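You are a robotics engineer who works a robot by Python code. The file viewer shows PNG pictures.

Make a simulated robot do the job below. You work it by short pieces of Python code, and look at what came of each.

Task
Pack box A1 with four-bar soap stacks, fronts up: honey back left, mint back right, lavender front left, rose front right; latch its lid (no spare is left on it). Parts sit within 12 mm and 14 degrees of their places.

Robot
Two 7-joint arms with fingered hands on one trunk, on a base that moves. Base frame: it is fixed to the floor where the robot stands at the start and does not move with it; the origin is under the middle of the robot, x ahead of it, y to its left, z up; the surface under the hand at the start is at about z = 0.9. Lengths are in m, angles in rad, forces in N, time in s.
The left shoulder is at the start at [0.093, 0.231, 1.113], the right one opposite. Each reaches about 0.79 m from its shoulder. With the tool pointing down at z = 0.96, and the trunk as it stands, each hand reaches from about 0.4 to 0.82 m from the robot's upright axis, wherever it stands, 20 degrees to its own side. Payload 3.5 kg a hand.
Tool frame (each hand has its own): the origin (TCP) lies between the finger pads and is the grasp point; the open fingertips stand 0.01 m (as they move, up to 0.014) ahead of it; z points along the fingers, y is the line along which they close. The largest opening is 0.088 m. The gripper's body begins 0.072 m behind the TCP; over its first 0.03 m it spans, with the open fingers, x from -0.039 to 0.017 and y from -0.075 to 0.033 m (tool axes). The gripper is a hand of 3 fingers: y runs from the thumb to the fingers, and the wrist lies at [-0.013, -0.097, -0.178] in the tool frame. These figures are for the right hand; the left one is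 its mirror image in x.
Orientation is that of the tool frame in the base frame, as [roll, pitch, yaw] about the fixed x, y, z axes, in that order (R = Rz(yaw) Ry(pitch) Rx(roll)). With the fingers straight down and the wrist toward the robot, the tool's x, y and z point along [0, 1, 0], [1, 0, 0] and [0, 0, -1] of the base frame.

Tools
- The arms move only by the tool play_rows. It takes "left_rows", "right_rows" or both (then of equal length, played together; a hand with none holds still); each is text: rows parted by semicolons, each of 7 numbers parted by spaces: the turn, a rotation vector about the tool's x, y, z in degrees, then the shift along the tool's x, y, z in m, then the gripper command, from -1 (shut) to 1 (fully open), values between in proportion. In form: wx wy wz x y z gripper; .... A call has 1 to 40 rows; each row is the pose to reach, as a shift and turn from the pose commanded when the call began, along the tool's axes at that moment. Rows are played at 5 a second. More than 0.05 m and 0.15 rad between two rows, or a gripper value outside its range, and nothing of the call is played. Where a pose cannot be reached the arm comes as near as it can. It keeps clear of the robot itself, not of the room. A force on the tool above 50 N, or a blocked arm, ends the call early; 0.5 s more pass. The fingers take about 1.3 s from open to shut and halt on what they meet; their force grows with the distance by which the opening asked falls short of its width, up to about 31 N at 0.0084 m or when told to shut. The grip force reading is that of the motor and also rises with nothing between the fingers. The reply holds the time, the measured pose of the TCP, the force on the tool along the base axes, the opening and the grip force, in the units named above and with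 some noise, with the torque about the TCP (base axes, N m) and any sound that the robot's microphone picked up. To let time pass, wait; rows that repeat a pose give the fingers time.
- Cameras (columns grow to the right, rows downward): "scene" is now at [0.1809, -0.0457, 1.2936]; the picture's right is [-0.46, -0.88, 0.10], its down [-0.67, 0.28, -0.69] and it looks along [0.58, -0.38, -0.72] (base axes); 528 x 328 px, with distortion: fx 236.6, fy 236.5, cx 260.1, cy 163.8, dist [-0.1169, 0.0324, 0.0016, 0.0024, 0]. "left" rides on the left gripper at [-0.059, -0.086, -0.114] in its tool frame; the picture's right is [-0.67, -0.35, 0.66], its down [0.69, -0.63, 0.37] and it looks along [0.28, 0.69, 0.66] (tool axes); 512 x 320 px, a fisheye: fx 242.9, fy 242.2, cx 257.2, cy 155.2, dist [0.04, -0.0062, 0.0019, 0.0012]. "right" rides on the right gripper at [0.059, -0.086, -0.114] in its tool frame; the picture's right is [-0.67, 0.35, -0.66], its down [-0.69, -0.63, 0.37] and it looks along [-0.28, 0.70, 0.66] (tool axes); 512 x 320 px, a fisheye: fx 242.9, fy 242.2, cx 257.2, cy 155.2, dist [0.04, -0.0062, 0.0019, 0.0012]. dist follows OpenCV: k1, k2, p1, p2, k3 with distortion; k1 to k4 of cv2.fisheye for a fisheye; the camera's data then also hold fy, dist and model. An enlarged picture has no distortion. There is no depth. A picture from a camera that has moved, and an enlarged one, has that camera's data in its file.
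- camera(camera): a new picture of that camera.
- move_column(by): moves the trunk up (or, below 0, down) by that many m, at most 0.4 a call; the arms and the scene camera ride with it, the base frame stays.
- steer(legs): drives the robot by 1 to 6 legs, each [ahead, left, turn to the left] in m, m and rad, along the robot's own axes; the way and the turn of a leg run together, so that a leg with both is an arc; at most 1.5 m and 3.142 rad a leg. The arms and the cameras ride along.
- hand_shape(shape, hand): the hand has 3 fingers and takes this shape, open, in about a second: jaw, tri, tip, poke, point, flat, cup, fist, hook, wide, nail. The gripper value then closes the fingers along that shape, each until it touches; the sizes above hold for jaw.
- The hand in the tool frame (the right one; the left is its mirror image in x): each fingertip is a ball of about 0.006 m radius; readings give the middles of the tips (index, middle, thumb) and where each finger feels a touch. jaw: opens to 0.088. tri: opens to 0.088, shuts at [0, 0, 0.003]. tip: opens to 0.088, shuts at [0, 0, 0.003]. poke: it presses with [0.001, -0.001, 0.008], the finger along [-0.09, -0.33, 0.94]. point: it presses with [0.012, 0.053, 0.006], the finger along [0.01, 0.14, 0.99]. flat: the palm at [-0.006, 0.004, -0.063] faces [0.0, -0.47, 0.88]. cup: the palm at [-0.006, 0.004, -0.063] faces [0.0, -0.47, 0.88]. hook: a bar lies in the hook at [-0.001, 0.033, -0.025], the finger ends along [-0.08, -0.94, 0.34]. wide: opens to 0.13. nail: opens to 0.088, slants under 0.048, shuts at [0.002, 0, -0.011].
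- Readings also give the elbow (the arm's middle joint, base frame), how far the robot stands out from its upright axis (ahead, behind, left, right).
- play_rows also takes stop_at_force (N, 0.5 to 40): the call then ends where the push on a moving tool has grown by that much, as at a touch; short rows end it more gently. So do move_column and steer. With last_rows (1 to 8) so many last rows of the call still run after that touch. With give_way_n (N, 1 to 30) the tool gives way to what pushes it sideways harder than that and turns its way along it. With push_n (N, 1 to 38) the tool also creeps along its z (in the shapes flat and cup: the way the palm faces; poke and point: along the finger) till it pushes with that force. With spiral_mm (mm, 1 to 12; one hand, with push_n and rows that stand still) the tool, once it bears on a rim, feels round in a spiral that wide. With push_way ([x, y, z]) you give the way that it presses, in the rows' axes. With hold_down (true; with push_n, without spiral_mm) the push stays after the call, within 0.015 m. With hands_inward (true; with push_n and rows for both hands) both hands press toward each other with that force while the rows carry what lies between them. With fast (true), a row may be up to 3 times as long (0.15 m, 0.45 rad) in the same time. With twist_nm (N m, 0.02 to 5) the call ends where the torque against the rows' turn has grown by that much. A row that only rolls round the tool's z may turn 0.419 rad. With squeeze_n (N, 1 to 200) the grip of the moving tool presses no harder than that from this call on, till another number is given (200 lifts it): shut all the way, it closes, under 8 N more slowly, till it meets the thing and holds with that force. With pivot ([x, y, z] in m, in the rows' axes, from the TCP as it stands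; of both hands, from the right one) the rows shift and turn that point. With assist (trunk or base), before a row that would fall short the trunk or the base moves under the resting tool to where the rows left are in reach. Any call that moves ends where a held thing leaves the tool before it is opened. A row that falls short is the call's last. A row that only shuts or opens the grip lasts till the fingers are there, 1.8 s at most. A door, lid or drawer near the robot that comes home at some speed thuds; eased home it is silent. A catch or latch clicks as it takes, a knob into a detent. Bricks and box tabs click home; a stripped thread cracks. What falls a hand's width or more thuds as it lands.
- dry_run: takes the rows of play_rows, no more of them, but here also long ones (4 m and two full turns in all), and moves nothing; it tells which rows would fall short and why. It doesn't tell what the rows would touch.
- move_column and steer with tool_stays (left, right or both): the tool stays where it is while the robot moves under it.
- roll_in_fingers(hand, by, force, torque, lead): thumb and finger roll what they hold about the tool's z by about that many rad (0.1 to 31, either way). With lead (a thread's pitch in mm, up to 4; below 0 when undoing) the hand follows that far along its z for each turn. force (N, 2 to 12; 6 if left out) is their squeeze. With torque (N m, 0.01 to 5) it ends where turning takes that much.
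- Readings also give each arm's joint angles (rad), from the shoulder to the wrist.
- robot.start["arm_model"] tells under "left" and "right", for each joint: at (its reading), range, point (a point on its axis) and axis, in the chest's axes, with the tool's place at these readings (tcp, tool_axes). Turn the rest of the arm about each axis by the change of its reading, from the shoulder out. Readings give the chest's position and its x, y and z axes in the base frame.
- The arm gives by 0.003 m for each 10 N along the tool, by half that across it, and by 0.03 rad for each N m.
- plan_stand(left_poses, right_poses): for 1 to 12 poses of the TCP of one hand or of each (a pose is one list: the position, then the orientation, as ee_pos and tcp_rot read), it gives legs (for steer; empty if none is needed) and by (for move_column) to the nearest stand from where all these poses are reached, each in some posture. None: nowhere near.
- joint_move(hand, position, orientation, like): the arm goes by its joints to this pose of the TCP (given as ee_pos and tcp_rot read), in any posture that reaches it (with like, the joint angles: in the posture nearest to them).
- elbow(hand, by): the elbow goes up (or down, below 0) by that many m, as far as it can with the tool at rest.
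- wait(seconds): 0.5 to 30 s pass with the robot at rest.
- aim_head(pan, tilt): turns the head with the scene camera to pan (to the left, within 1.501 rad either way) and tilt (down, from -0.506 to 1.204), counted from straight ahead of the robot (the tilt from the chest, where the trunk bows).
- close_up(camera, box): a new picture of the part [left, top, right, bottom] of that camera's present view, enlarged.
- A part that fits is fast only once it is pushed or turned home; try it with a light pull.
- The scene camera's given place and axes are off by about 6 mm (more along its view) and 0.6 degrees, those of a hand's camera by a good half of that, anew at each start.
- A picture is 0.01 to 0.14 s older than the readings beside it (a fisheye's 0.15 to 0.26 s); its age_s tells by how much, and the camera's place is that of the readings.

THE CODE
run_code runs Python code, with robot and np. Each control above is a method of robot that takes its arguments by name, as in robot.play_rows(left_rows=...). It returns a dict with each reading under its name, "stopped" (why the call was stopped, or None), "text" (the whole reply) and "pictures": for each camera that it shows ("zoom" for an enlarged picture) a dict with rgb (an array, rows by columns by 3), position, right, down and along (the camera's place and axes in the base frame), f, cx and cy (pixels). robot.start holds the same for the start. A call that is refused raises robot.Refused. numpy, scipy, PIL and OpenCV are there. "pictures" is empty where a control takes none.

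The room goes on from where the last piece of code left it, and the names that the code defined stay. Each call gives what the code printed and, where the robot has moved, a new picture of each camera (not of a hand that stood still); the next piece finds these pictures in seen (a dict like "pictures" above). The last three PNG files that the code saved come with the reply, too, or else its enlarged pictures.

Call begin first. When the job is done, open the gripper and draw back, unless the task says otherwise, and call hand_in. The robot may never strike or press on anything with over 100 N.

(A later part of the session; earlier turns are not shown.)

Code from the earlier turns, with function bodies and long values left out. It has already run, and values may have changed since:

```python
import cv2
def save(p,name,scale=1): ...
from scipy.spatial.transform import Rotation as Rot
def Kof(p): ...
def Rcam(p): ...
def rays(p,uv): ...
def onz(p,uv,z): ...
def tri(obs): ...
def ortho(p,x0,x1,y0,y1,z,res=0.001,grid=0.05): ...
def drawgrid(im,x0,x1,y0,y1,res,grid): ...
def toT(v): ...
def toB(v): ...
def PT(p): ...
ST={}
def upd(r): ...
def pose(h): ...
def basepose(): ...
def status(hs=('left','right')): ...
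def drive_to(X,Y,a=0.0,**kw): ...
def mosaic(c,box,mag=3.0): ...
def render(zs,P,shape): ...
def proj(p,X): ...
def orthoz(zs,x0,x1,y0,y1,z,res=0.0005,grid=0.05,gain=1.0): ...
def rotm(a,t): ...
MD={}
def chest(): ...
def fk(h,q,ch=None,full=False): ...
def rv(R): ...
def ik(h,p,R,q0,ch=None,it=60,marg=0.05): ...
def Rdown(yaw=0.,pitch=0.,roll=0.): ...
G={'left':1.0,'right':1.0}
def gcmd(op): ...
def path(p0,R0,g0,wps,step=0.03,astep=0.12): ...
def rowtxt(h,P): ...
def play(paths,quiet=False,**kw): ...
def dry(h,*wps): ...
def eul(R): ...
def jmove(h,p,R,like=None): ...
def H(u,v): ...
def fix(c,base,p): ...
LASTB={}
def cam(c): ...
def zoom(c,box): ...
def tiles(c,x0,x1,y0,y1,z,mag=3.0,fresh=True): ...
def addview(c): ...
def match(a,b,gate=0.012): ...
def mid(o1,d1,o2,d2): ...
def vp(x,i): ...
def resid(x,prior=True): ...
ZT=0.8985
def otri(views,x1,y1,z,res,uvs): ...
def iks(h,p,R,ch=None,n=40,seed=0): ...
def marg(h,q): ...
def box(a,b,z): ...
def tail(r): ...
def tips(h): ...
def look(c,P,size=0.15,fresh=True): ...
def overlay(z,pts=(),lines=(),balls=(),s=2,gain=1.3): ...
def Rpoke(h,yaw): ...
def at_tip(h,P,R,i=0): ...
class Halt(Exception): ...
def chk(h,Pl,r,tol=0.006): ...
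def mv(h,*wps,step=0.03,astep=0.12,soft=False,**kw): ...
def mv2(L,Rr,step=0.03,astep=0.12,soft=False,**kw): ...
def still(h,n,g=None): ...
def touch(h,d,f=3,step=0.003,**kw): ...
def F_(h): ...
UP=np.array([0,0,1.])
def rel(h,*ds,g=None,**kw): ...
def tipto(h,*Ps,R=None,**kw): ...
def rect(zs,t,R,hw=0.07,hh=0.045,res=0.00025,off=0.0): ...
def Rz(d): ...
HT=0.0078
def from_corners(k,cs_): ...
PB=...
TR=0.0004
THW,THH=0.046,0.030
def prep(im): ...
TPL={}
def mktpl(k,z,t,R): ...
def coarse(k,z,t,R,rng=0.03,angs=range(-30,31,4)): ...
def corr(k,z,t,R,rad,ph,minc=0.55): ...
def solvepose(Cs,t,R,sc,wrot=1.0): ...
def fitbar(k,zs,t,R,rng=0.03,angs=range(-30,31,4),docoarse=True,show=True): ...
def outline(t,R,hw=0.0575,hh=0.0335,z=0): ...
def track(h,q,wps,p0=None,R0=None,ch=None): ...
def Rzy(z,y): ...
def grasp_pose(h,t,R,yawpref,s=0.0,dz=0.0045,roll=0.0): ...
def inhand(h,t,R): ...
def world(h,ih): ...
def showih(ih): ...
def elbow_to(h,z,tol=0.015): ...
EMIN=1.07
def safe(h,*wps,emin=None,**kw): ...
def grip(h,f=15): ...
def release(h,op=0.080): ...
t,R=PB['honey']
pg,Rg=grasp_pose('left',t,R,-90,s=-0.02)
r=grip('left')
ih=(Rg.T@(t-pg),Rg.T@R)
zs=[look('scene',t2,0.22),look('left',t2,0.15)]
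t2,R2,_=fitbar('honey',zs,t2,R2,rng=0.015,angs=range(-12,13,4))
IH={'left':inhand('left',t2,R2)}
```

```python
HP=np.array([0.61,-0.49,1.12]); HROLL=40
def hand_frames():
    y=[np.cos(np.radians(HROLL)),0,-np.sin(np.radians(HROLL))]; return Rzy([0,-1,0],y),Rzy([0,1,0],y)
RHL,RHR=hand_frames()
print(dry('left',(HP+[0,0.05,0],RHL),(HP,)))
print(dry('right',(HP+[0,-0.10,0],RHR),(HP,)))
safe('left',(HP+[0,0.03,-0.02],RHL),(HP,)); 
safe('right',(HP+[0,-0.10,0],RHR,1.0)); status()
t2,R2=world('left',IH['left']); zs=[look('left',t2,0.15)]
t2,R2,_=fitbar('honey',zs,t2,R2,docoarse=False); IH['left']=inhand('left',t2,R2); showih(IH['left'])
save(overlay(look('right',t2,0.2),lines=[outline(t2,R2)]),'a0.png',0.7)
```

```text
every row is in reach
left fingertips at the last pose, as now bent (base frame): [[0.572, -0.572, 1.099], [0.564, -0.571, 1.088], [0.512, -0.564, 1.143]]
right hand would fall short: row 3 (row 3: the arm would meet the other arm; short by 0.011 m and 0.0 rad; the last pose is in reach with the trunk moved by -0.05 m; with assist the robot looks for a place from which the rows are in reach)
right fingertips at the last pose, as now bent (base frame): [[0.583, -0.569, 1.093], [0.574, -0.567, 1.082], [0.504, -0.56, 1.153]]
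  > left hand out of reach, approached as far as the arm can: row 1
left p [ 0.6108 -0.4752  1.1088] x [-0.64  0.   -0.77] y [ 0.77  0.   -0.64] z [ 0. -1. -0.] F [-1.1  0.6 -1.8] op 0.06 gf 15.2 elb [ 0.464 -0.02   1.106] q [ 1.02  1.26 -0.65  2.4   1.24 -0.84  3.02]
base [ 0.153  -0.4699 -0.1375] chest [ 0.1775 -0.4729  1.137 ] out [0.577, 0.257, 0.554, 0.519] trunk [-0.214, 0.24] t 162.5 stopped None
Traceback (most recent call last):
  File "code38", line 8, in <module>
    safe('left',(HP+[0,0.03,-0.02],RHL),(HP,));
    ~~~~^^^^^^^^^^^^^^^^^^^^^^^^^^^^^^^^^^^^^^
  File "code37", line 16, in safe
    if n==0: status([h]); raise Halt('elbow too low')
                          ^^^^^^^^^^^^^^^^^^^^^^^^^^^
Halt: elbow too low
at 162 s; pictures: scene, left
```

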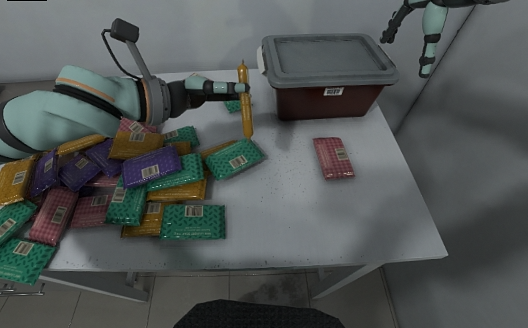

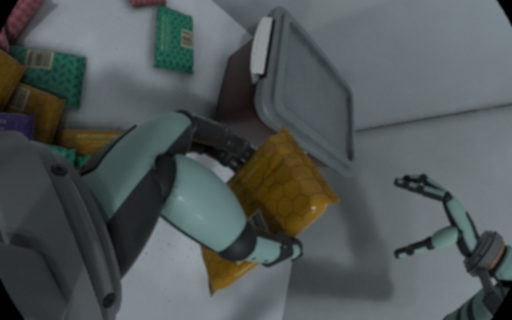

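```python
def ik_el(h,p,R,q0,ez,ch=None):
    m=MD[h]; q=np.array(q0,float); ch=ch or chest()
    for k in range(40):
        pp,RR,pts,axs=fk(h,q,ch,True)
        e=np.r_[p-pp,0.25*rv(R@RR.T),0.5*(ez-pts[3][2])]
        if np.linalg.norm(e)<5e-4: return q,True,pts[3]
        Je=np.r_[np.cross(axs[:3],pts[3]-pts[:3])[:,2],0,0,0,0]*0.5
        J=np.vstack([np.cross(axs,pp-pts).T,0.25*axs.T,Je]); dq=J.T@np.linalg.solve(J@J.T+1e-4*np.eye(7),e)
        q=q+dq*min(1,0.4/max(abs(dq).max(),1e-9))
    return q,False,pts[3]
qL0=np.array([1.3,1.1,-0.9,2.0,1.6,-1.2,1.5]); qR0=np.array([1.4,1.1,-0.8,1.9,1.6,-1.5,1.5])
def hframes(el,az,roll):
    a=Rz(az)@np.array([0,-np.cos(np.radians(el)),np.sin(np.radians(el))]); y=Rot.from_rotvec(a*np.radians(roll)).apply(Rz(az)@[1,0,0])
    return Rzy(a,y),Rzy(-a,y)
res=[]
for Hp in([0.62,-0.50,1.12],[0.62,-0.58,1.12],[0.68,-0.52,1.15]):
  for el in(-40,-20,0):
    for az in(-20,0,20):
      for roll in(-80,-60,-40,-20,0):
        A_,B_=hframes(el,az,roll); best=[]
        for h,Rr_,q0,ezs in(('left',A_,qL0,(1.10,1.16,1.22)),('right',B_,qR0,(1.02,1.10,1.18))):
            b=(-9,None,None)
            for ez in ezs:
                q,ok,e=ik_el(h,np.array(Hp),Rr_,q0,ez)
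                if ok and q[5]<0 and marg(h,q)>b[0] and e[1]>-1.0: b=(marg(h,q),q,e)
            best.append(b)
        res.append((min(best[0][0],best[1][0]),Hp,el,az,roll,best))
res.sort(key=lambda r:-r[0])
for r_ in res[:14]: print(round(r_[0],2),r_[1:5],'L',r_[5][0][1].round(1),r_[5][0][2].round(2),'R',r_[5][1][1].round(1),r_[5][1][2].round(2))
```

```text
0.4 ([0.68, -0.52, 1.15], -20, 0, -20) L [ 1.3  0.9 -0.6  2.1  1.4 -1.3  2.6] [ 0.53 -0.11  1.1 ] R [ 1.   0.8 -0.7  1.9  1.4 -0.3  2.1] [ 0.41 -0.9   1.02]
0.29 ([0.68, -0.52, 1.15], 0, -20, 0) L [ 1.2  1.1 -0.9  1.9  2.2 -0.2  1. ] [ 0.51 -0.07  1.1 ] R [ 1.   0.8 -0.7  2.1  0.5 -0.9  2.7] [ 0.42 -0.89  1.02]
0.25 ([0.68, -0.52, 1.15], 0, 0, -80) L [ 1.7  1.2 -1.3  1.8  2.4 -0.9  2.8] [ 0.52 -0.09  1.22] R [ 1.6  0.9 -1.   1.6  2.5 -1.2  2.6] [ 0.45 -0.89  1.18]
0.25 ([0.68, -0.52, 1.15], -20, -20, -80) L [ 1.8  0.9 -1.1  1.5  2.6 -1.6  2.7] [ 0.55 -0.15  1.22] R [ 1.6  1.1 -1.2  1.9  2.  -0.3  2.8] [ 0.41 -0.93  1.18]
0.22 ([0.68, -0.52, 1.15], 0, 0, -60) L [ 1.7  1.2 -1.3  2.   1.9 -0.6  2.8] [ 0.51 -0.08  1.22] R [ 1.6  1.  -1.1  1.7  2.3 -0.9  2.4] [ 0.43 -0.91  1.18]
0.19 ([0.68, -0.52, 1.15], 0, -20, -20) L [ 1.2  1.  -0.8  1.9  1.9 -0.6  1.7] [ 0.51 -0.08  1.1 ] R [ 1.1  0.7 -0.6  2.1  0.9 -1.2  2.8] [ 0.43 -0.88  1.02]
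0.18 ([0.68, -0.52, 1.15], -20, 0, -40) L [ 1.7  1.1 -1.1  2.   1.7 -1.1  2.8] [ 0.52 -0.1   1.22] R [ 1.   0.7 -0.6  1.9  1.7 -0.7  2.2] [ 0.41 -0.89  1.02]
0.17 ([0.68, -0.52, 1.15], 0, 0, -20) L [ 1.2  1.1 -0.8  2.1  0.9 -0.7  2.8] [ 0.51 -0.07  1.1 ] R [ 1.1  0.7 -0.5  1.9  1.5 -0.9  2.1] [ 0.42 -0.88  1.02]
0.17 ([0.62, -0.58, 1.12], -20, -20, -80) L [ 1.8  0.9 -1.2  1.7  2.4 -1.4  2.8] [ 0.55 -0.17  1.22] R [ 1.4  1.4 -1.2  2.2  2.3 -0.2  2.4] [ 0.34 -0.98  1.18]
0.15 ([0.68, -0.52, 1.15], 0, 0, -40) L [ 1.2  1.  -0.7  2.1  1.4 -1.   2.8] [ 0.52 -0.09  1.1 ] R [ 1.3  0.9 -0.7  1.8  1.8 -0.9  2.3] [ 0.43 -0.91  1.1 ]
0.14 ([0.62, -0.5, 1.12], 0, 0, -80) L [ 1.7  1.3 -1.3  2.1  2.2 -0.7  2.9] [ 0.49 -0.05  1.22] R [ 1.6  1.  -1.1  1.9  2.4 -1.   2.7] [ 0.43 -0.91  1.18]
0.13 ([0.62, -0.58, 1.12], 0, -20, -20) L [ 1.3  1.  -1.   2.1  1.2 -0.5  2.4] [ 0.53 -0.1   1.1 ] R [ 0.8  1.  -0.5  2.4  0.9 -1.   2.9] [ 0.35 -0.95  1.02]
0.13 ([0.68, -0.52, 1.15], -40, 0, -40) L [ 1.8  0.9 -1.   1.8  1.9 -1.7  2.9] [ 0.54 -0.15  1.22] R [ 1.   0.8 -0.8  1.8  2.7 -0.2  1.1] [ 0.41 -0.9   1.02]
0.06 ([0.62, -0.58, 1.12], -20, 0, -20) L [ 1.4  0.8 -0.8  2.2  1.2 -1.4  2.9] [ 0.55 -0.15  1.1 ] R [ 0.8  1.  -0.6  2.1  1.6 -0.2  1.8] [ 0.33 -0.96  1.02]
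at 162 s; pictures: none, as the robot has not moved
```

```python
res=[]
for Hp in([0.68,-0.52,1.15],[0.70,-0.55,1.20],[0.62,-0.52,1.20],[0.72,-0.52,1.14],[0.66,-0.52,1.26]):
  for el in(-15,0,15):
    for az in(-10,5):
      for roll in(-80,-60,-40,-20,0):
        A_,B_=hframes(el,az,roll); best=[]
        for h,Rr_,q0,ezs in(('left',A_,qL0,(1.06,1.12,1.2)),('right',B_,qR0,(1.02,1.10,1.18))):
            b=(-9,None,None)
            for ez in ezs:
                q,ok,e=ik_el(h,np.array(Hp),Rr_,q0,ez); m=min(marg(h,q),-q[5]-0.3)
                if ok and m>b[0] and e[1]>-1.0: b=(m,q,e)
            best.append(b)
        res.append((min(best[0][0],best[1][0]),Hp,el,az,roll,best))
res.sort(key=lambda r:-r[0])
for r_ in res[:16]: print(round(r_[0],2),r_[1:5],'L',r_[5][0][1].round(1),r_[5][0][2].round(2),'R',r_[5][1][1].round(1),r_[5][1][2].round(2))
```

```text
0.59 ([0.7, -0.55, 1.2], 0, -10, -20) L [ 1.2  0.8 -0.5  1.9  1.5 -1.   2.3] [ 0.54 -0.14  1.06] R [ 1.1  0.6 -0.3  1.9  1.4 -1.2  2.3] [ 0.44 -0.86  1.02]
0.46 ([0.72, -0.52, 1.14], -15, -10, -40) L [ 1.4  0.9 -0.7  1.7  1.8 -1.2  2.4] [ 0.54 -0.12  1.12] R [ 1.1  0.7 -0.6  1.8  1.4 -0.8  2.5] [ 0.43 -0.87  1.02]
0.46 ([0.72, -0.52, 1.14], 0, -10, -40) L [ 1.1  0.8 -0.5  1.8  1.8 -1.1  2.3] [ 0.53 -0.12  1.06] R [ 1.1  0.6 -0.4  1.8  1.5 -1.3  2.5] [ 0.45 -0.84  1.02]
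0.45 ([0.66, -0.52, 1.26], 0, -10, -20) L [ 1.2  0.7 -0.2  2.   1.6 -1.3  2.4] [ 0.54 -0.15  1.06] R [ 1.2  0.3 -0.1  2.   1.4 -1.7  2.5] [ 0.47 -0.78  1.02]
0.45 ([0.66, -0.52, 1.26], 0, -10, 0) L [ 1.1  0.8 -0.3  2.   1.3 -0.9  2.1] [ 0.53 -0.12  1.06] R [ 1.1  0.5 -0.3  2.1  1.1 -1.2  2.2] [ 0.45 -0.83  1.02]
0.44 ([0.7, -0.55, 1.2], 0, -10, -40) L [ 1.4  0.9 -0.7  1.8  1.8 -1.   2.5] [ 0.54 -0.13  1.12] R [ 1.5  1.1 -1.   1.9  1.7 -0.8  2.6] [ 0.41 -0.93  1.18]
0.44 ([0.68, -0.52, 1.15], 0, -10, -20) L [ 1.1  0.9 -0.6  2.   1.4 -0.7  2.3] [ 0.51 -0.09  1.06] R [ 1.1  0.7 -0.5  2.   1.2 -1.   2.5] [ 0.42 -0.88  1.02]
0.44 ([0.7, -0.55, 1.2], -15, -10, -40) L [ 1.7  1.  -0.9  1.7  1.9 -1.1  2.5] [ 0.54 -0.13  1.2 ] R [ 1.1  0.7 -0.3  1.9  1.5 -1.1  2.6] [ 0.43 -0.87  1.02]
0.43 ([0.72, -0.52, 1.14], 0, -10, -60) L [ 1.4  0.9 -0.8  1.6  2.1 -1.1  2.5] [ 0.54 -0.11  1.12] R [ 1.6  1.  -1.1  1.7  2.  -0.8  2.6] [ 0.44 -0.9   1.18]
0.42 ([0.66, -0.52, 1.26], -15, -10, 0) L [ 1.2  0.6 -0.2  2.   1.5 -1.4  2. ] [ 0.55 -0.17  1.06] R [ 1.1  0.6 -0.4  2.1  0.7 -0.8  2.5] [ 0.43 -0.87  1.02]
0.41 ([0.7, -0.55, 1.2], -15, -10, -20) L [ 1.3  0.6 -0.3  1.8  1.6 -1.5  2.3] [ 0.55 -0.19  1.06] R [ 1.   0.7 -0.4  2.   1.2 -0.7  2.4] [ 0.42 -0.89  1.02]
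0.4 ([0.66, -0.52, 1.26], 15, -10, -20) L [ 1.1  0.8 -0.4  2.   1.4 -0.8  2.5] [ 0.53 -0.11  1.06] R [ 1.6  0.9 -0.7  1.9  1.6 -1.3  2.6] [ 0.44 -0.9   1.18]
0.39 ([0.7, -0.55, 1.2], 15, -10, -40) L [ 1.2  0.8 -0.5  1.8  1.7 -0.8  2.4] [ 0.54 -0.13  1.06] R [ 1.6  1.  -0.8  1.8  1.8 -1.2  2.6] [ 0.44 -0.9   1.18]
0.39 ([0.72, -0.52, 1.14], 0, -10, -20) L [ 1.1  0.9 -0.6  1.8  1.5 -0.7  2. ] [ 0.52 -0.1   1.06] R [ 1.1  0.7 -0.5  1.9  1.2 -0.9  2.3] [ 0.43 -0.87  1.02]
0.38 ([0.72, -0.52, 1.14], -15, -10, -60) L [ 1.7  1.  -1.1  1.6  2.2 -1.2  2.5] [ 0.54 -0.12  1.2 ] R [ 1.1  0.6 -0.4  1.7  1.7 -1.1  2.6] [ 0.44 -0.86  1.02]
0.36 ([0.66, -0.52, 1.26], -15, -10, -20) L [ 1.6  1.1 -0.8  1.9  1.8 -1.   2.3] [ 0.52 -0.09  1.2 ] R [ 1.1  0.6 -0.3  2.1  1.2 -1.1  2.6] [ 0.44 -0.85  1.02]
at 162 s; pictures: none, as the robot has not moved
```

```python
Q0={'left':qL0,'right':qR0}
def bestq(h,poses,ezmin=None,ch=None):
    """posture for the last pose in the list with the best margin over all poses (tracked backwards)"""
    ezmin=ezmin or (1.09 if h=='left' else 1.05); best=(-9,None,None)
    for ez in np.arange(ezmin,1.29,0.03):
        ms=[];first=None; q=Q0[h]
        for p,R in poses:
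            if first is None: q,ok,e=ik_el(h,np.array(p),R,q,ez,ch); first=(q,e)
            else:
                q,er=ik(h,np.array(p),R,q,ch,marg=-1); ok=er<1e-3; e=fk(h,q,ch,True)[2][3]
            ms.append(min(marg(h,q),-q[5]-0.25,q[3]-0.2,(e[1]+1.0)*10,(e[2]-ezmin+0.05)*10) if ok else -9)
        if min(ms)>best[0]+0.02: best=(min(ms),first[0],first[1])
    return best
def goto(h,p,R,then=(),ezmin=None,zmin=1.03):
    m,q,e=bestq(h,[(p,R)]+list(then),ezmin)
    if m<0.03: raise Halt(f'no posture for {h}: {m} {q}')
    q0=np.array(ST[h+'_joint angles']); T_=[fk(h,q0+(q-q0)*s,None,True) for s in np.linspace(0,1,12)]
    ez=min(x[2][3][2] for x in T_); ey=min(x[2][3][1] for x in T_); tz=min(x[0][2] for x in T_)
    if tz<min(zmin,T_[0][0][2]-0.012,p[2]-0.012) or ez<min(1.04,T_[0][2][3][2]-0.01) or ey<-1.01: raise Halt(f'path {h}: tcp z {tz:.3f} elbow z {ez:.3f} y {ey:.3f}')
    r=jmove(h,p,R,q)
    if 'leant' in r['text'] or not chk(h,(np.array(p),R),r,0.008): status([h]); raise Halt('goto short')
    return r
def pass_pose():
    b=basepose(); A_,B_=hframes(0,np.degrees(b[2]),-35)
    return np.array([b[0]+0.55*np.cos(b[2]),b[1]+0.55*np.sin(b[2]),1.17]),A_,B_
mv('left',(pose('left')[0]+0.04*UP,),soft=True)
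drive_to(0.155,-0.42,-0.06)
HP,RHL,RHR=pass_pose(); print(HP)
goto('left',HP,RHL)
goto('right',HP-0.10*RHR[:,2]-0.035*RHR[:,0],RHR,then=[(HP-0.035*RHR[:,0],RHR)]); status()
upd(robot.aim_head(pan=0.0,tilt=0.6))
t2,R2=world('left',IH['left']); zs=[look('left',t2,0.15)]
t2,R2,_=fitbar('honey',zs,t2,R2,docoarse=False); IH['left']=inhand('left',t2,R2); showih(IH['left'])
save(overlay(look('right',t2,0.2),lines=[outline(t2,R2)]),'a0.png',0.7)
```

```text
[ 0.7076 -0.4567  1.17  ]
left p [ 0.7079 -0.4578  1.1703] x [-0.57  0.04 -0.82] y [ 0.82 -0.05 -0.57] z [-0.06 -1.   -0.  ] F [ 0.7 -0.9 -0.2] op 0.0611 gf 15.4 elb [ 0.498 -0.023  1.162] q [ 1.49  1.05 -0.98  1.87  1.61 -0.65  2.48]
right p [ 0.6811 -0.5562  1.1426] x [ 0.57 -0.03  0.82] y [ 0.82 -0.05 -0.57] z [ 0.06  1.   -0.  ] F [ 0.7 -0.   0.4] op 0.0876 gf 0.2 elb [ 0.368 -0.92   1.165] q [ 1.28  1.39 -0.93  1.98  2.05 -0.51  1.94]
base [ 0.1587 -0.4244 -0.0595] chest [ 0.1779 -0.4232  1.1361] out [0.602, 0.251, 0.482, 0.555] trunk [-0.214, 0.24] t 167.9 stopped None
honey: t [ 0.6984 -0.4598  1.1522] yaw 0.8 n [ 0.04  1.   -0.04] inl [17] 
   in hand: t(mm) [20.1  3.1  2.6] u [-0.999 -0.015 -0.045] v [-0.015  1.     0.009] n [ 0.044  0.009 -0.999]
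at 169 s; pictures: scene, right, left, a0.png
```

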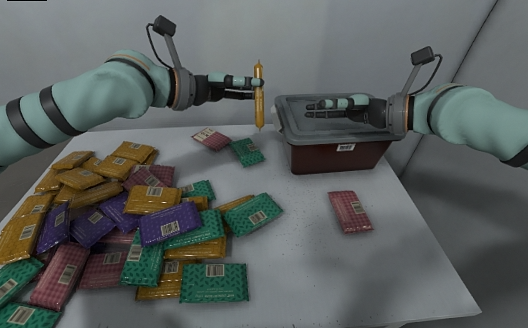

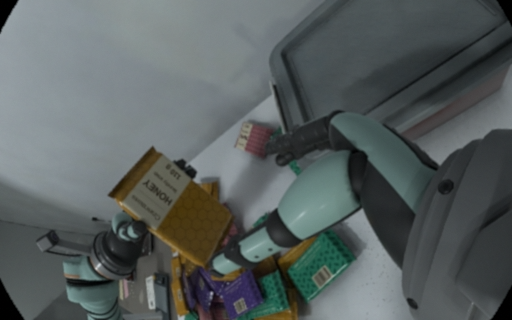

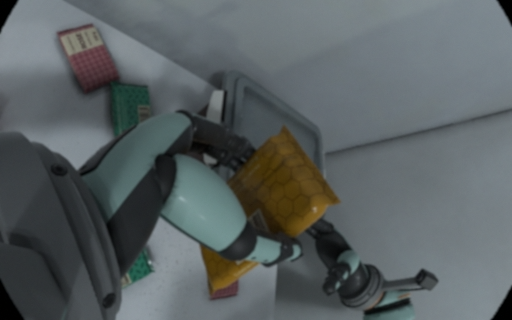

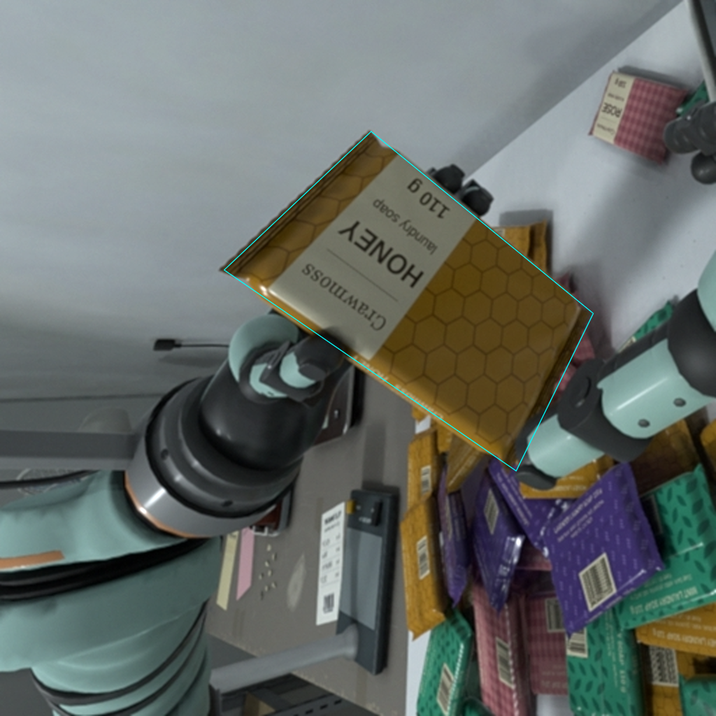

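```python
FL=np.diag([1.,-1,-1])
def mkfront(k,t,R):
    z=look('right',t,0.16); TPL[k+'F']=rect([z],t,R@FL,THW,THH,TR,off=HT); return z
z=mkfront('honey',t2,R2); save(TPL['honeyF'],'a1.png',2)
def take_pose(t,R,s):
    n=R[:,2]*np.sign(R[:,2]@RHR[:,2]); y=R[:,1]*np.sign(R[:,1]@RHR[:,1]); Rt=Rzy(n,y)
    return t+s*Rt[:,0]-0.003*Rt[:,2]-0.003*Rt[:,1],Rt
pt,Rt=take_pose(t2,R2,-0.016)
print(dry('right',(pt-0.04*Rt[:,2],Rt),(pt,)))
mv('right',(pt-0.035*Rt[:,2],Rt,1.0))
mv('right',(pt,Rt),step=0.005,stop_at_force=4,soft=True); print(pose('right')[0]-pt); status()
save(overlay(look('scene',t2,0.22),balls=list(tips('left'))+list(tips('right'))),'a0.png')
```

```text
every row is in reach
right fingertips at the last pose, as now bent (base frame): [[0.665, -0.554, 1.115], [0.657, -0.552, 1.104], [0.581, -0.538, 1.167]]
[0.0011 0.0018 0.001 ]
left p [ 0.707  -0.4568  1.1699] x [-0.57  0.04 -0.82] y [ 0.82 -0.05 -0.57] z [-0.06 -1.   -0.  ] F [-0.4  0.3 -1.8] op 0.0588 gf 14.9 elb [ 0.5   -0.025  1.163] q [ 1.49  1.05 -0.98  1.87  1.6  -0.65  2.48]
right p [ 0.6878 -0.461   1.1417] x [0.56 0.   0.83] y [ 0.83 -0.06 -0.56] z [ 0.05  1.   -0.04] F [ 0.2 -0.1 -0.3] op 0.0876 gf 0.1 elb [ 0.432 -0.875  1.174] q [ 1.51  1.16 -1.11  1.98  1.51 -0.53  2.51]
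base [ 0.1587 -0.4244 -0.0595] chest [ 0.1766 -0.422   1.1363] out [0.602, 0.251, 0.483, 0.499] trunk [-0.214, 0.24] t 172.4 stopped None
at 172 s; pictures: scene, right, a1.png, a0.png
```

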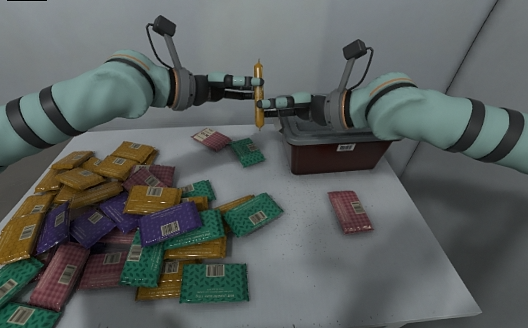

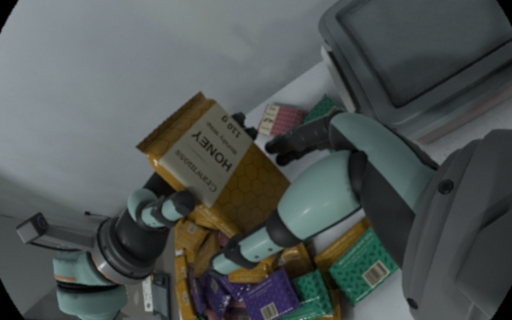

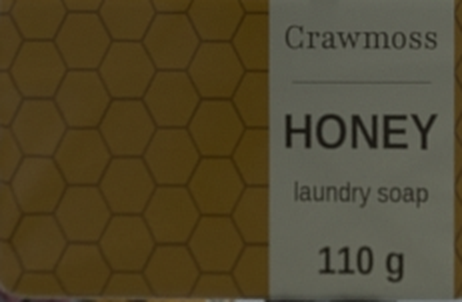

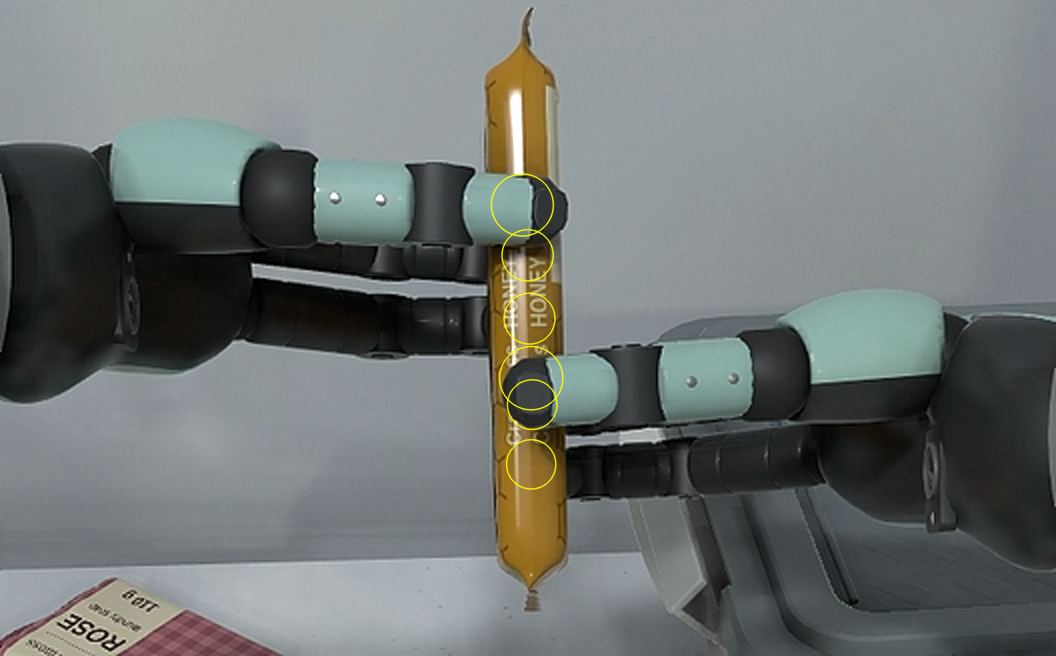

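```python
grip('right'); print(F_('left'))
assert 0.052<ST['right_opening']<0.068
release('left',0.088)
mv('left',(pose('left')[0]-0.07*pose('left')[1][:,2],),step=0.015)
zs=[look('left',t2,0.16)]
t3,R3,_=fitbar('honey',zs,t2,R2,docoarse=False); IH['right']=inhand('right',t3,R3@FL); showih(IH['right'])
t4,R4,_=fitbar('honeyF',[look('right',t3,0.15)],t3,R3@FL,docoarse=False); showih(inhand('right',t4,R4))
status()
save(overlay(look('scene',t2+[0,-0.08,0],0.35),balls=list(tips('right'))),'a0.png')
save(overlay(look('left',t2,0.2),lines=[outline(t3,R3)],balls=list(tips('right'))),'a1.png',0.7)
```

```text
grip 0.0633 14.8 [[0.0049, 0.0406, 0.0027], [-0.0099, 0.0405, 0.0033], [-0.0002, -0.0362, 0.0033]] [0.6 0.1 0.1]
[0.3836 0.1512 0.2   ]
honey: t [ 0.7005 -0.459   1.1513] yaw -1.5 n [ 0.05  1.   -0.01] inl [35] 
   in hand: t(mm) [15.7  5.2  2.7] u [ 0.999  0.031 -0.018] v [ 0.031 -0.999 -0.017] n [-0.019  0.016 -1.   ]
honeyF: t [ 0.6988 -0.4572  1.1521] yaw -1.1 n [-0.05 -1.    0.02] inl [34] 
   in hand: t(mm) [15.5  3.2  4.4] u [ 1.     0.028 -0.015] v [ 0.027 -1.    -0.011] n [-0.015  0.011 -1.   ]
left p [ 0.7113 -0.3873  1.1693] x [-0.57  0.04 -0.82] y [ 0.82 -0.05 -0.58] z [-0.06 -1.   -0.  ] F [0.3 0.1 0.2] op 0.0808 gf 0.1 elb [0.465 0.022 1.157] q [ 1.36  1.22 -0.88  1.89  1.9  -0.65  2.17]
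right p [ 0.6873 -0.4615  1.1413] x [0.56 0.   0.83] y [ 0.83 -0.06 -0.56] z [ 0.05  1.   -0.04] F [ 0.9 -0.1 -0.9] op 0.0644 gf 15.2 elb [ 0.432 -0.875  1.171] q [ 1.51  1.16 -1.11  1.98  1.51 -0.53  2.51]
base [ 0.1587 -0.4244 -0.0595] chest [ 0.1765 -0.4218  1.1363] out [0.604, 0.251, 0.528, 0.498] trunk [-0.214, 0.24] t 181.8 stopped None
at 184 s; pictures: scene, right, left, a0.png, a1.png
```

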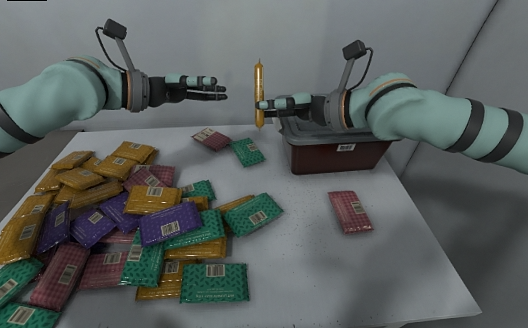

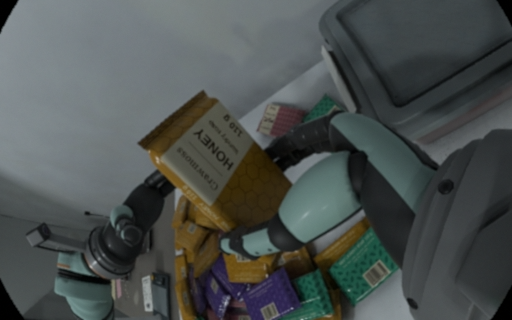

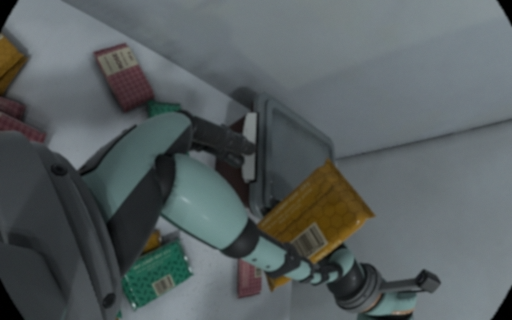

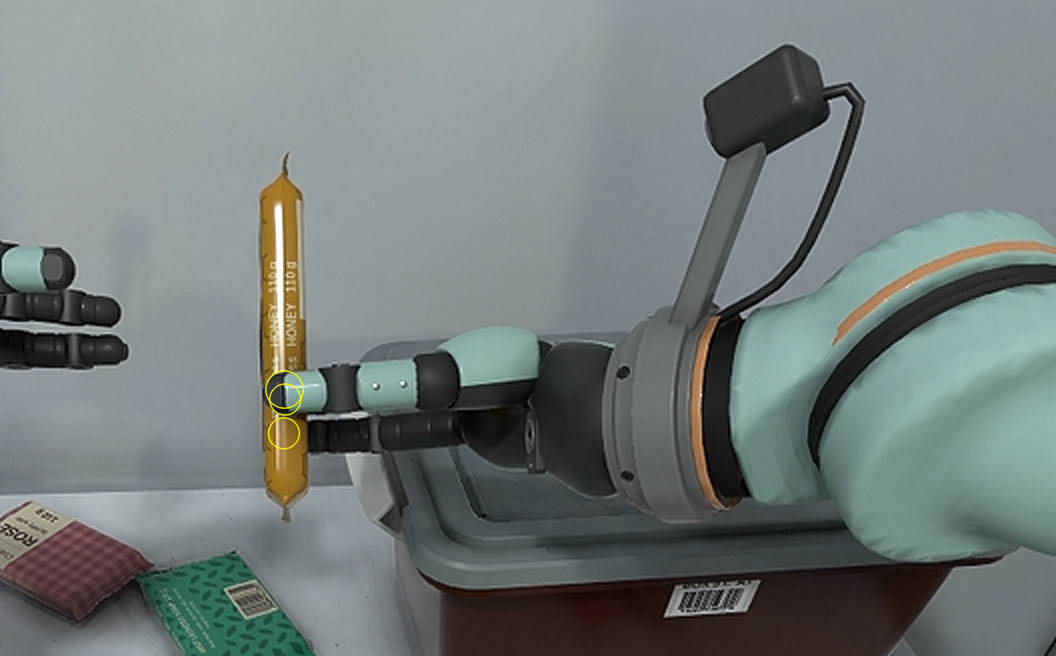

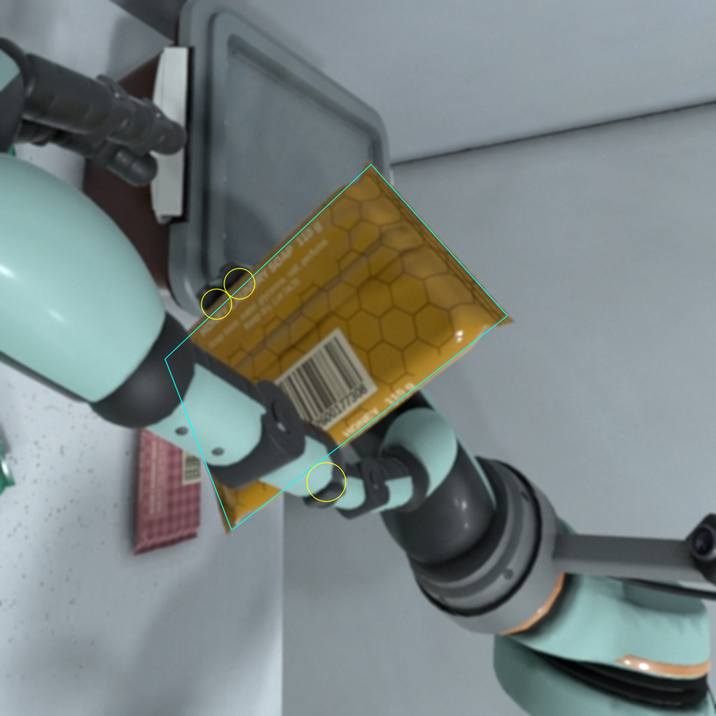

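```python
IH['right']=inhand('right',t4,R4)
goto('left',[0.62,-0.15,1.15],Rdown(-30))
pp=np.array([0.70,-0.55,1.14]); d=cam('scene')['position']-(pp+[0,-0.03,0.07]); d/=np.linalg.norm(d)
y=np.cross(UP,-d); y/=np.linalg.norm(y); Rp=np.stack([d,y,np.cross(d,y)],1); print(Rp)
goto('right',pp,Rp); status(['right'])
p,R=pose('right'); zs=[look('scene',p+R@[0,-0.04,-0.08],0.42),look('scene',p+R@[0,0,-0.04],0.22)]
def toolview(zs,p,R,x=0.0):
    res=0.00025; ys=np.arange(-0.16,0.08,res); zz=np.arange(-0.22,0.02,res); Y,Z=np.meshgrid(ys,zz)
    P=p+np.c_[np.full(Y.size,x),Y.ravel(),Z.ravel()]@R.T; im=(render(zs,P,Y.shape)*1.6).clip(0,255).astype(np.uint8); ov=im.copy()
    for y in np.arange(-0.16,0.081,0.02): u=int((y+0.16)/res); cv2.line(ov,(u,0),(u,960),(255,255,0),1); cv2.putText(ov,f'{y*1000:.0f}',(u+2,12),0,0.45,(255,255,0),1)
    for z in np.arange(-0.22,0.021,0.02): v=int((z+0.22)/res); cv2.line(ov,(0,v),(960,v),(255,255,0),1); cv2.putText(ov,f'{z*1000:.0f}',(2,v-2),0,0.45,(255,255,0),1)
    return cv2.addWeighted(im,0.5,ov,0.5,0)
save(toolview(zs,p,R),'a0.png'); print(R.T@(zs[0]['position']-p))
```

```text
[[-0.8844  0.358  -0.2995]
 [ 0.3391  0.9337  0.1148]
 [ 0.3207 -0.     -0.9472]]
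right p [ 0.7005 -0.5496  1.1406] x [-0.89  0.34  0.32] y [ 0.36  0.93 -0.  ] z [-0.29  0.11 -0.95] F [-0.2 -0.7 -1.1] op 0.0664 gf 14.9 elb [ 0.509 -0.759  1.147] q [ 1.54  0.65 -0.43  1.12  2.51 -2.25  0.51]
base [ 0.1587 -0.4244 -0.0595] chest [ 0.1774 -0.421   1.1356] out [0.638, 0.251, 0.587, 0.394] trunk [-0.214, 0.24] t 191.1 stopped None
[ 0.4356 -0.0273 -0.0679]
at 192 s; pictures: scene, right, left, a0.png
```

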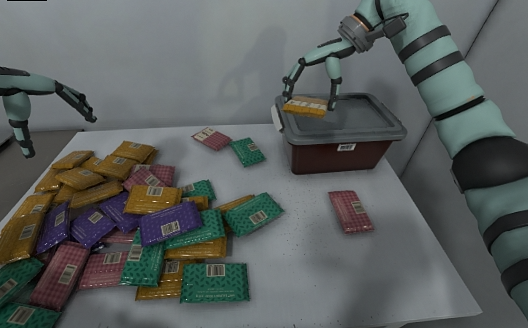

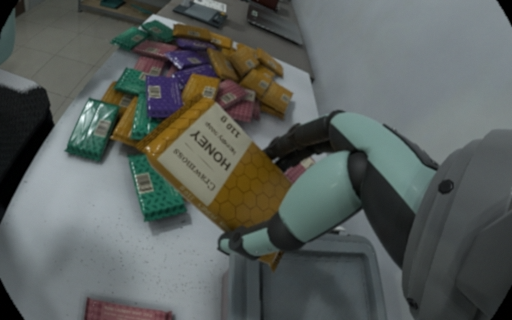

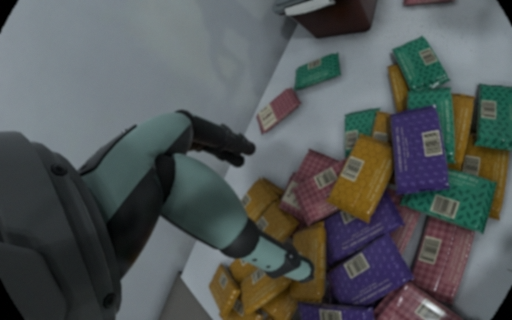

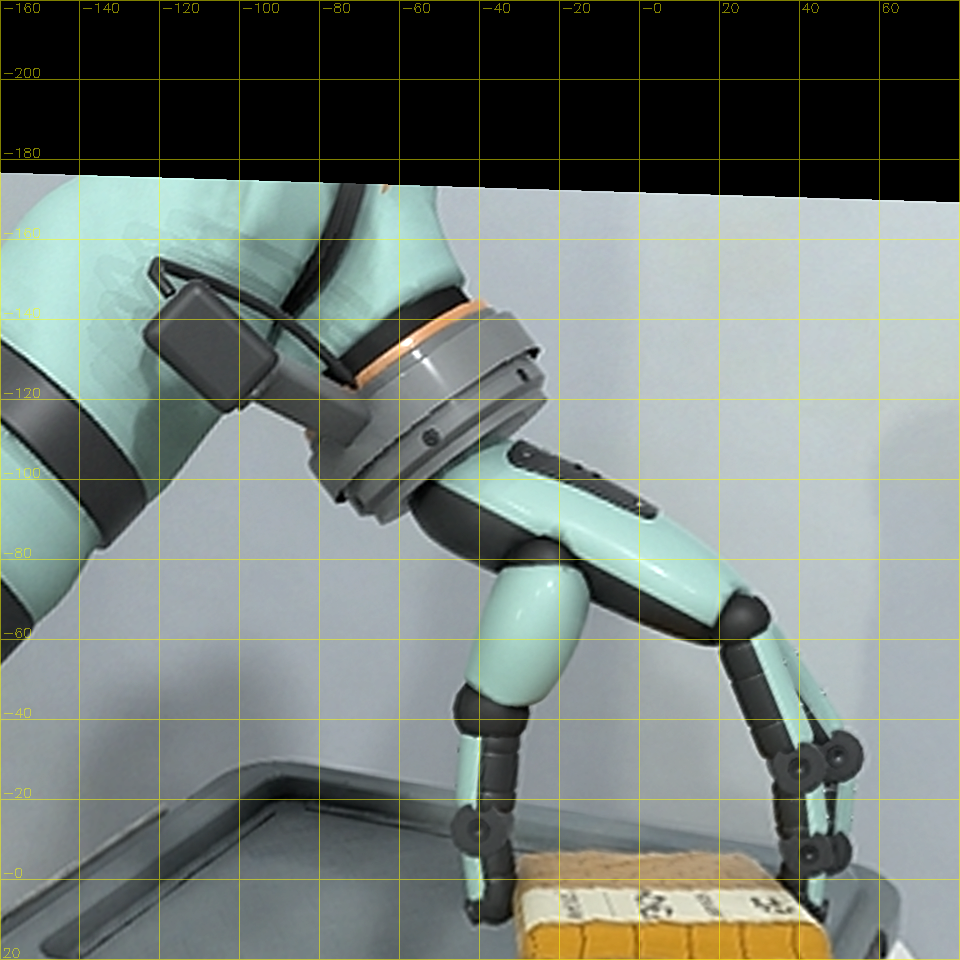

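```python
def tool_for(ih,td,Rd):
    Rt=Rd@ih[1].T; return np.array(td)-Rt@ih[0],Rt
def bar_R(ih,yaw,pitch=0.0):
    """front-up bar attitude whose width axis follows the tool's y at this yaw (deg); pitch as in Rdown"""
    Rt=Rdown(yaw,pitch); s=np.sign(ih[1][1,1]); v=s*Rt[:,1]; n=-Rt[:,2]; return np.stack([np.cross(v,n),v,n],1)
def remeasure(h,k,cams=None,**kw):
    t,R=world(h,IH[h]); zs=[look(c,t,0.22 if c=='scene' else 0.15) for c in (cams or [h])]
    t,R,inl=fitbar(k,zs,t,R,docoarse=False,show=False); print('   inliers',inl,end='')
    if sum(inl)>=14: IH[h]=inhand(h,t,R)
    showih(IH[h]); return zs
STG=np.array([0.728,-0.41,ZT+0.008])
p,R=tool_for(IH['right'],STG,bar_R(IH['right'],8))
goto('right',p+0.17*UP,R,then=[(p,R)],ezmin=1.08)
mv('right',(p+0.05*UP,R)); status(['right'])
zs=remeasure('right','honeyF',['right','scene'])
p,R=tool_for(IH['right'],STG,bar_R(IH['right'],8))
save(overlay(look('scene',STG,0.3),lines=[outline(STG,bar_R(IH['right'],8))],balls=tips('right')),'a0.png')
```

```text
right p [ 0.7289 -0.426   0.9593] x [-0.16  0.99 -0.01] y [0.99 0.16 0.01] z [ 0.01 -0.01 -1.  ] F [-0.5  0.2 -0.8] op 0.0638 gf 15.2 elb [ 0.52  -0.717  1.164] q [ 1.7   0.58 -1.37  1.57  1.42 -1.47  1.67]
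base [ 0.1587 -0.4244 -0.0595] chest [ 0.1767 -0.4206  1.1377] out [0.634, 0.251, 0.587, 0.334] trunk [-0.214, 0.24] t 196.9 stopped None
   inliers [34, 26]   in hand: t(mm) [15.7  1.8  3.5] u [0.997 0.028 0.065] v [ 0.029 -0.999 -0.016] n [ 0.065  0.018 -0.998]
at 199 s; pictures: scene, right, a0.png
```

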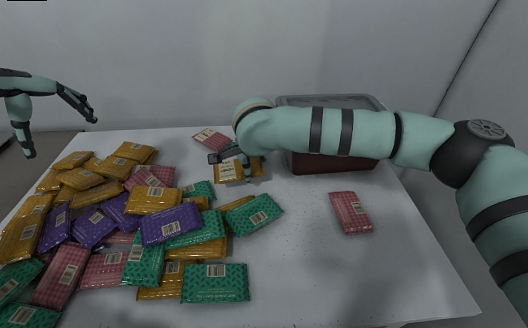

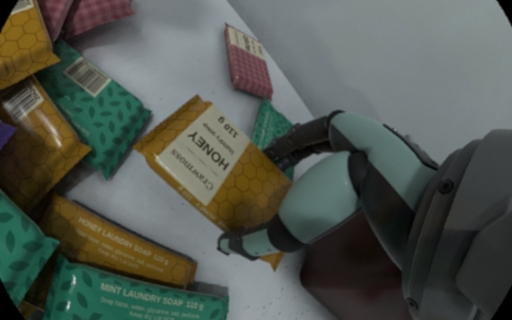

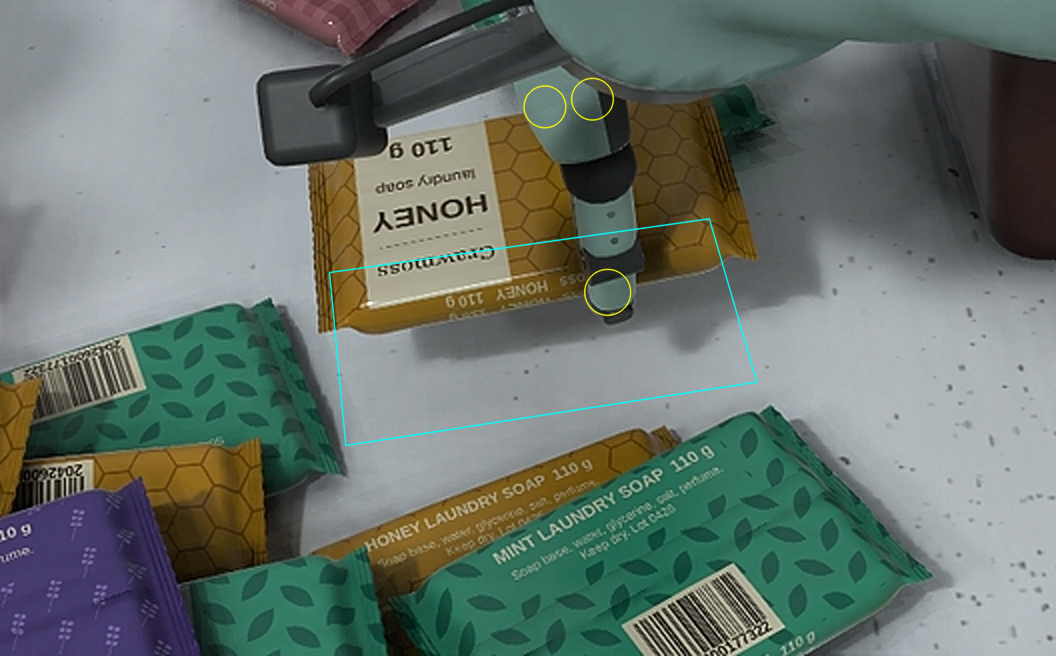

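```python
STG=np.array([0.730,-0.418,ZT+0.008])
p,R=tool_for(IH['right'],STG,bar_R(IH['right'],10))
mv('right',(p+0.015*UP,R)); mv('right',(p-0.002*UP,R),step=0.003,stop_at_force=3,soft=True); print(pose('right')[0]-p)
tw,Rw=world('right',IH['right'])
release('right',0.075); rel('right',0.01*UP,0.03*UP,0.06*UP,0.10*UP,0.14*UP,0.18*UP)
goto('right',[0.62,-0.75,1.16],Rdown(10))
STAGE=[('honeyF',)+fitbar('honeyF',[look('scene',tw,0.22)],tw,Rw,docoarse=False)[:2]]; print(tw)
t,R=PB['rose']; pg,Rg=grasp_pose('left',t,R,-90,s=-0.018)
print(bestq('left',[(pg+0.15*UP,Rg),(pg,Rg)],1.15))
goto('left',pg+0.17*UP,Rg,then=[(pg,Rg)],ezmin=1.15); status()
```

```text
> stopped in row 7 (right hand): the force on the tool changed by as much as was asked; the commanded pose now lies on the row's line, as far along as the tool got
  STOP stopped in row 7 (right hand): the force on the tool changed by as much as was asked; the commanded pose now lies on the row's line, as far along as the tool got
[0.     0.0002 0.0028]
honeyF: t [ 0.7261 -0.4171  0.9109] yaw 100.0 n [-0.  0.  1.] inl [49] 
[ 0.73   -0.4178  0.9094]
(0.5037158889441575, array([ 2.053 ,  0.2452, -1.4467,  1.0976,  2.3586, -1.0505,  0.0273]), array([ 0.5188, -0.2927,  1.2398]))
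left p [ 0.611  -0.6605  1.0804] x [ 1.    0.06 -0.01] y [ 0.06 -1.    0.  ] z [-0.01 -0.   -1.  ] F [ 0.3 -0.5  0.8] op 0.0808 gf 0.0 elb [ 0.525 -0.291  1.235] q [ 2.05  0.26 -1.33  1.11  2.31 -1.17  0.12]
right p [ 0.6198 -0.752   1.1585] x [-0.17  0.99  0.  ] y [0.99 0.17 0.  ] z [ 0.  0. -1.] F [ 0.6  1.  -0.2] op 0.0733 gf 0.2 elb [ 0.347 -0.934  1.174] q [ 1.21  1.45 -0.32  1.93  2.17 -1.97  1.19]
base [ 0.1587 -0.4244 -0.0595] chest [ 0.1791 -0.4238  1.1334] out [0.546, 0.251, 0.303, 0.576] trunk [-0.215, 0.24] t 212.0 stopped None
at 212 s; pictures: scene, right, left, 398_zoom.png
```

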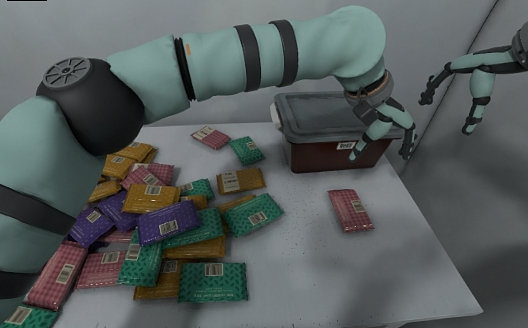

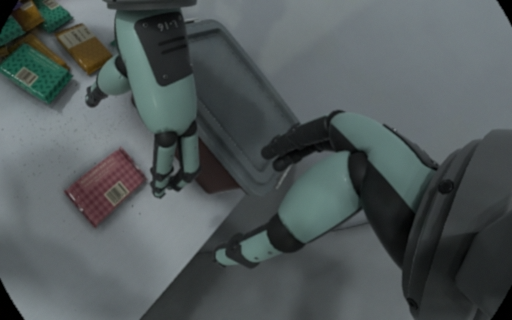

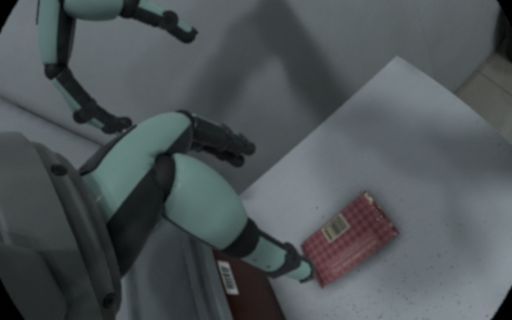

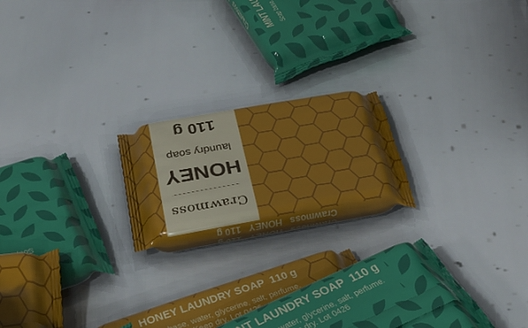

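```python
def slide_to(o,t,z): d=t-o; return o+d*(z-o[2])/d[2]
k,t,R=STAGE[0]; o=LASTB['scene']['position']; t=slide_to(o,t+HT*UP,ZT+0.0076+HT)-HT*UP; R=Rz(np.degrees(np.arctan2(R[1,0],R[0,0]))); STAGE[0]=(k,t,R); print(t)
TPL['honeyF']=rect([look('scene',t,0.2)],t,R,THW,THH,TR,off=HT)
def pick(h,k,t,R,yaw,s,op=0.088,dz=0.0045,lift=0.08,refit=True,roll=0.0,dy=0.0,f=15):
    pg,Rg=grasp_pose(h,t,R,yaw,s,dz,roll); n=-Rg[:,2]
    safe(h,(pg+0.055*n,Rg,gcmd(op)))
    if refit:
        t1,R1,inl=fitbar(k,[look('scene',t,0.22),look(h,t,0.16)],t,R,docoarse=False)
        if sum(inl)>=25 and np.linalg.norm(t1-t)<0.006: t,R=t1,R1
    pg,Rg=grasp_pose(h,t,R,yaw,s,dz,roll); pg=pg+dy*Rg[:,1]
    mv(h,(pg+0.025*n,Rg)); r=mv(h,(pg,Rg),step=0.004,stop_at_force=4,soft=True); e=(pose(h)[0]-pg)@Rg
    print('  at grasp, off (tool mm)',(e*1000).round(1),F_(h).round(1))
    if abs(e[2])>0.0035: raise Halt('blocked on the way down')
    grip(h,f); IH[h]=inhand(h,t,R); IH[h][0][1]=0.003
    if not 0.054<ST[h+'_opening']<0.069: raise Halt('odd grip')
    r=rel(h,*[d*UP for d in np.r_[0.003,0.008,np.arange(0.015,lift+0.001,0.015)]])
    if r['stopped']: raise Halt('lift')
    remeasure(h,k,[h,'scene']); print('  opening',ST[h+'_opening'])
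def passover(k,sep=0.036):
    global HP,RHL,RHR
    HP,RHL,RHR=pass_pose(); sg=-np.sign(IH['left'][0][0])   # side of the right hand along its own x
    goto('left',HP,RHL)
    mv('right',(None,None,1.0))
    goto('right',HP-0.10*RHR[:,2]+sg*sep*RHR[:,0],RHR,then=[(HP+sg*sep*RHR[:,0],RHR)])
    t,R=world('left',IH['left'])
    if k+'F' in TPL:
        t1,R1,inl=fitbar(k+'F',[look('right',t,0.17)],t,R@FL,rng=0.012,angs=range(-8,9,4),show=False); R1=R1@FL
        t2,R2,inl2=fitbar(k,[look('left',t,0.15)],t,R,docoarse=False,show=False)
        print('  front/back inliers',inl,inl2,'differ mm',((t1-t2)@RHR*1000).round(1),np.degrees(rv(R1.T@R2)).round(1))
        if inl[0]>=25 and inl2[0]>=14 and np.linalg.norm(t1-t2)<0.006: t=(t1+t2)/2; R=R1
        elif inl[0]>=30: t,R=t1,R1
        else: raise Halt('unsure pose')
    else:
        t,R,inl=fitbar(k,[look('left',t,0.15)],t,R,docoarse=False); mkfront(k,t,R)
    IH['left']=inhand('left',t,R); showih(IH['left'])
    pt,Rt=take_pose(t,R,0); s=(pose('left')[0]-t)@Rt[:,0]+sg*sep; pt=pt+s*Rt[:,0]
    if np.linalg.norm(rv(Rt.T@RHR))>0.3 or abs(s)>0.03: raise Halt(f'bar askew {s}')
    mv('right',(pt-0.03*Rt[:,2],Rt,1.0)); mv('right',(pt,Rt),step=0.005,stop_at_force=4)
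    grip('right')
    if not 0.054<ST['right_opening']<0.069: raise Halt('odd grip')
    release('left',0.088); mv('left',(pose('left')[0]-0.07*pose('left')[1][:,2],),step=0.02)
    IH['right']=inhand('right',t,R@FL); remeasure('right',k+'F')
pick('left','rose',*PB['rose'],-90,-0.019)
```

```text
[ 0.7306 -0.4169  0.9061]
rose: t [ 0.6283 -0.6606  0.9059] yaw 3.2 n [-0.  0.  1.] inl [29, 33] 
  > stopped in row 5 (left hand): the force on the tool changed by as much as was asked; the commanded pose now lies on the row's line, as far along as the tool got
  STOP stopped in row 5 (left hand): the force on the tool changed by as much as was asked; the commanded pose now lies on the row's line, as far along as the tool got
  at grasp, off (tool mm) [  0.3   0.1 -15.1] [-0.3 -0.   0.4]
Traceback (most recent call last):
  File "code47", line 44, in <module>
    pick('left','rose',*PB['rose'],-90,-0.019)
    ~~~~^^^^^^^^^^^^^^^^^^^^^^^^^^^^^^^^^^^^^^
  File "code47", line 14, in pick
    if abs(e[2])>0.0035: raise Halt('blocked on the way down')
                         ^^^^^^^^^^^^^^^^^^^^^^^^^^^^^^^^^^^^^
Halt: blocked on the way down
at 220 s; pictures: scene, left, 402_zoom.png, 405_zoom.png, 407_zoom.png
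```

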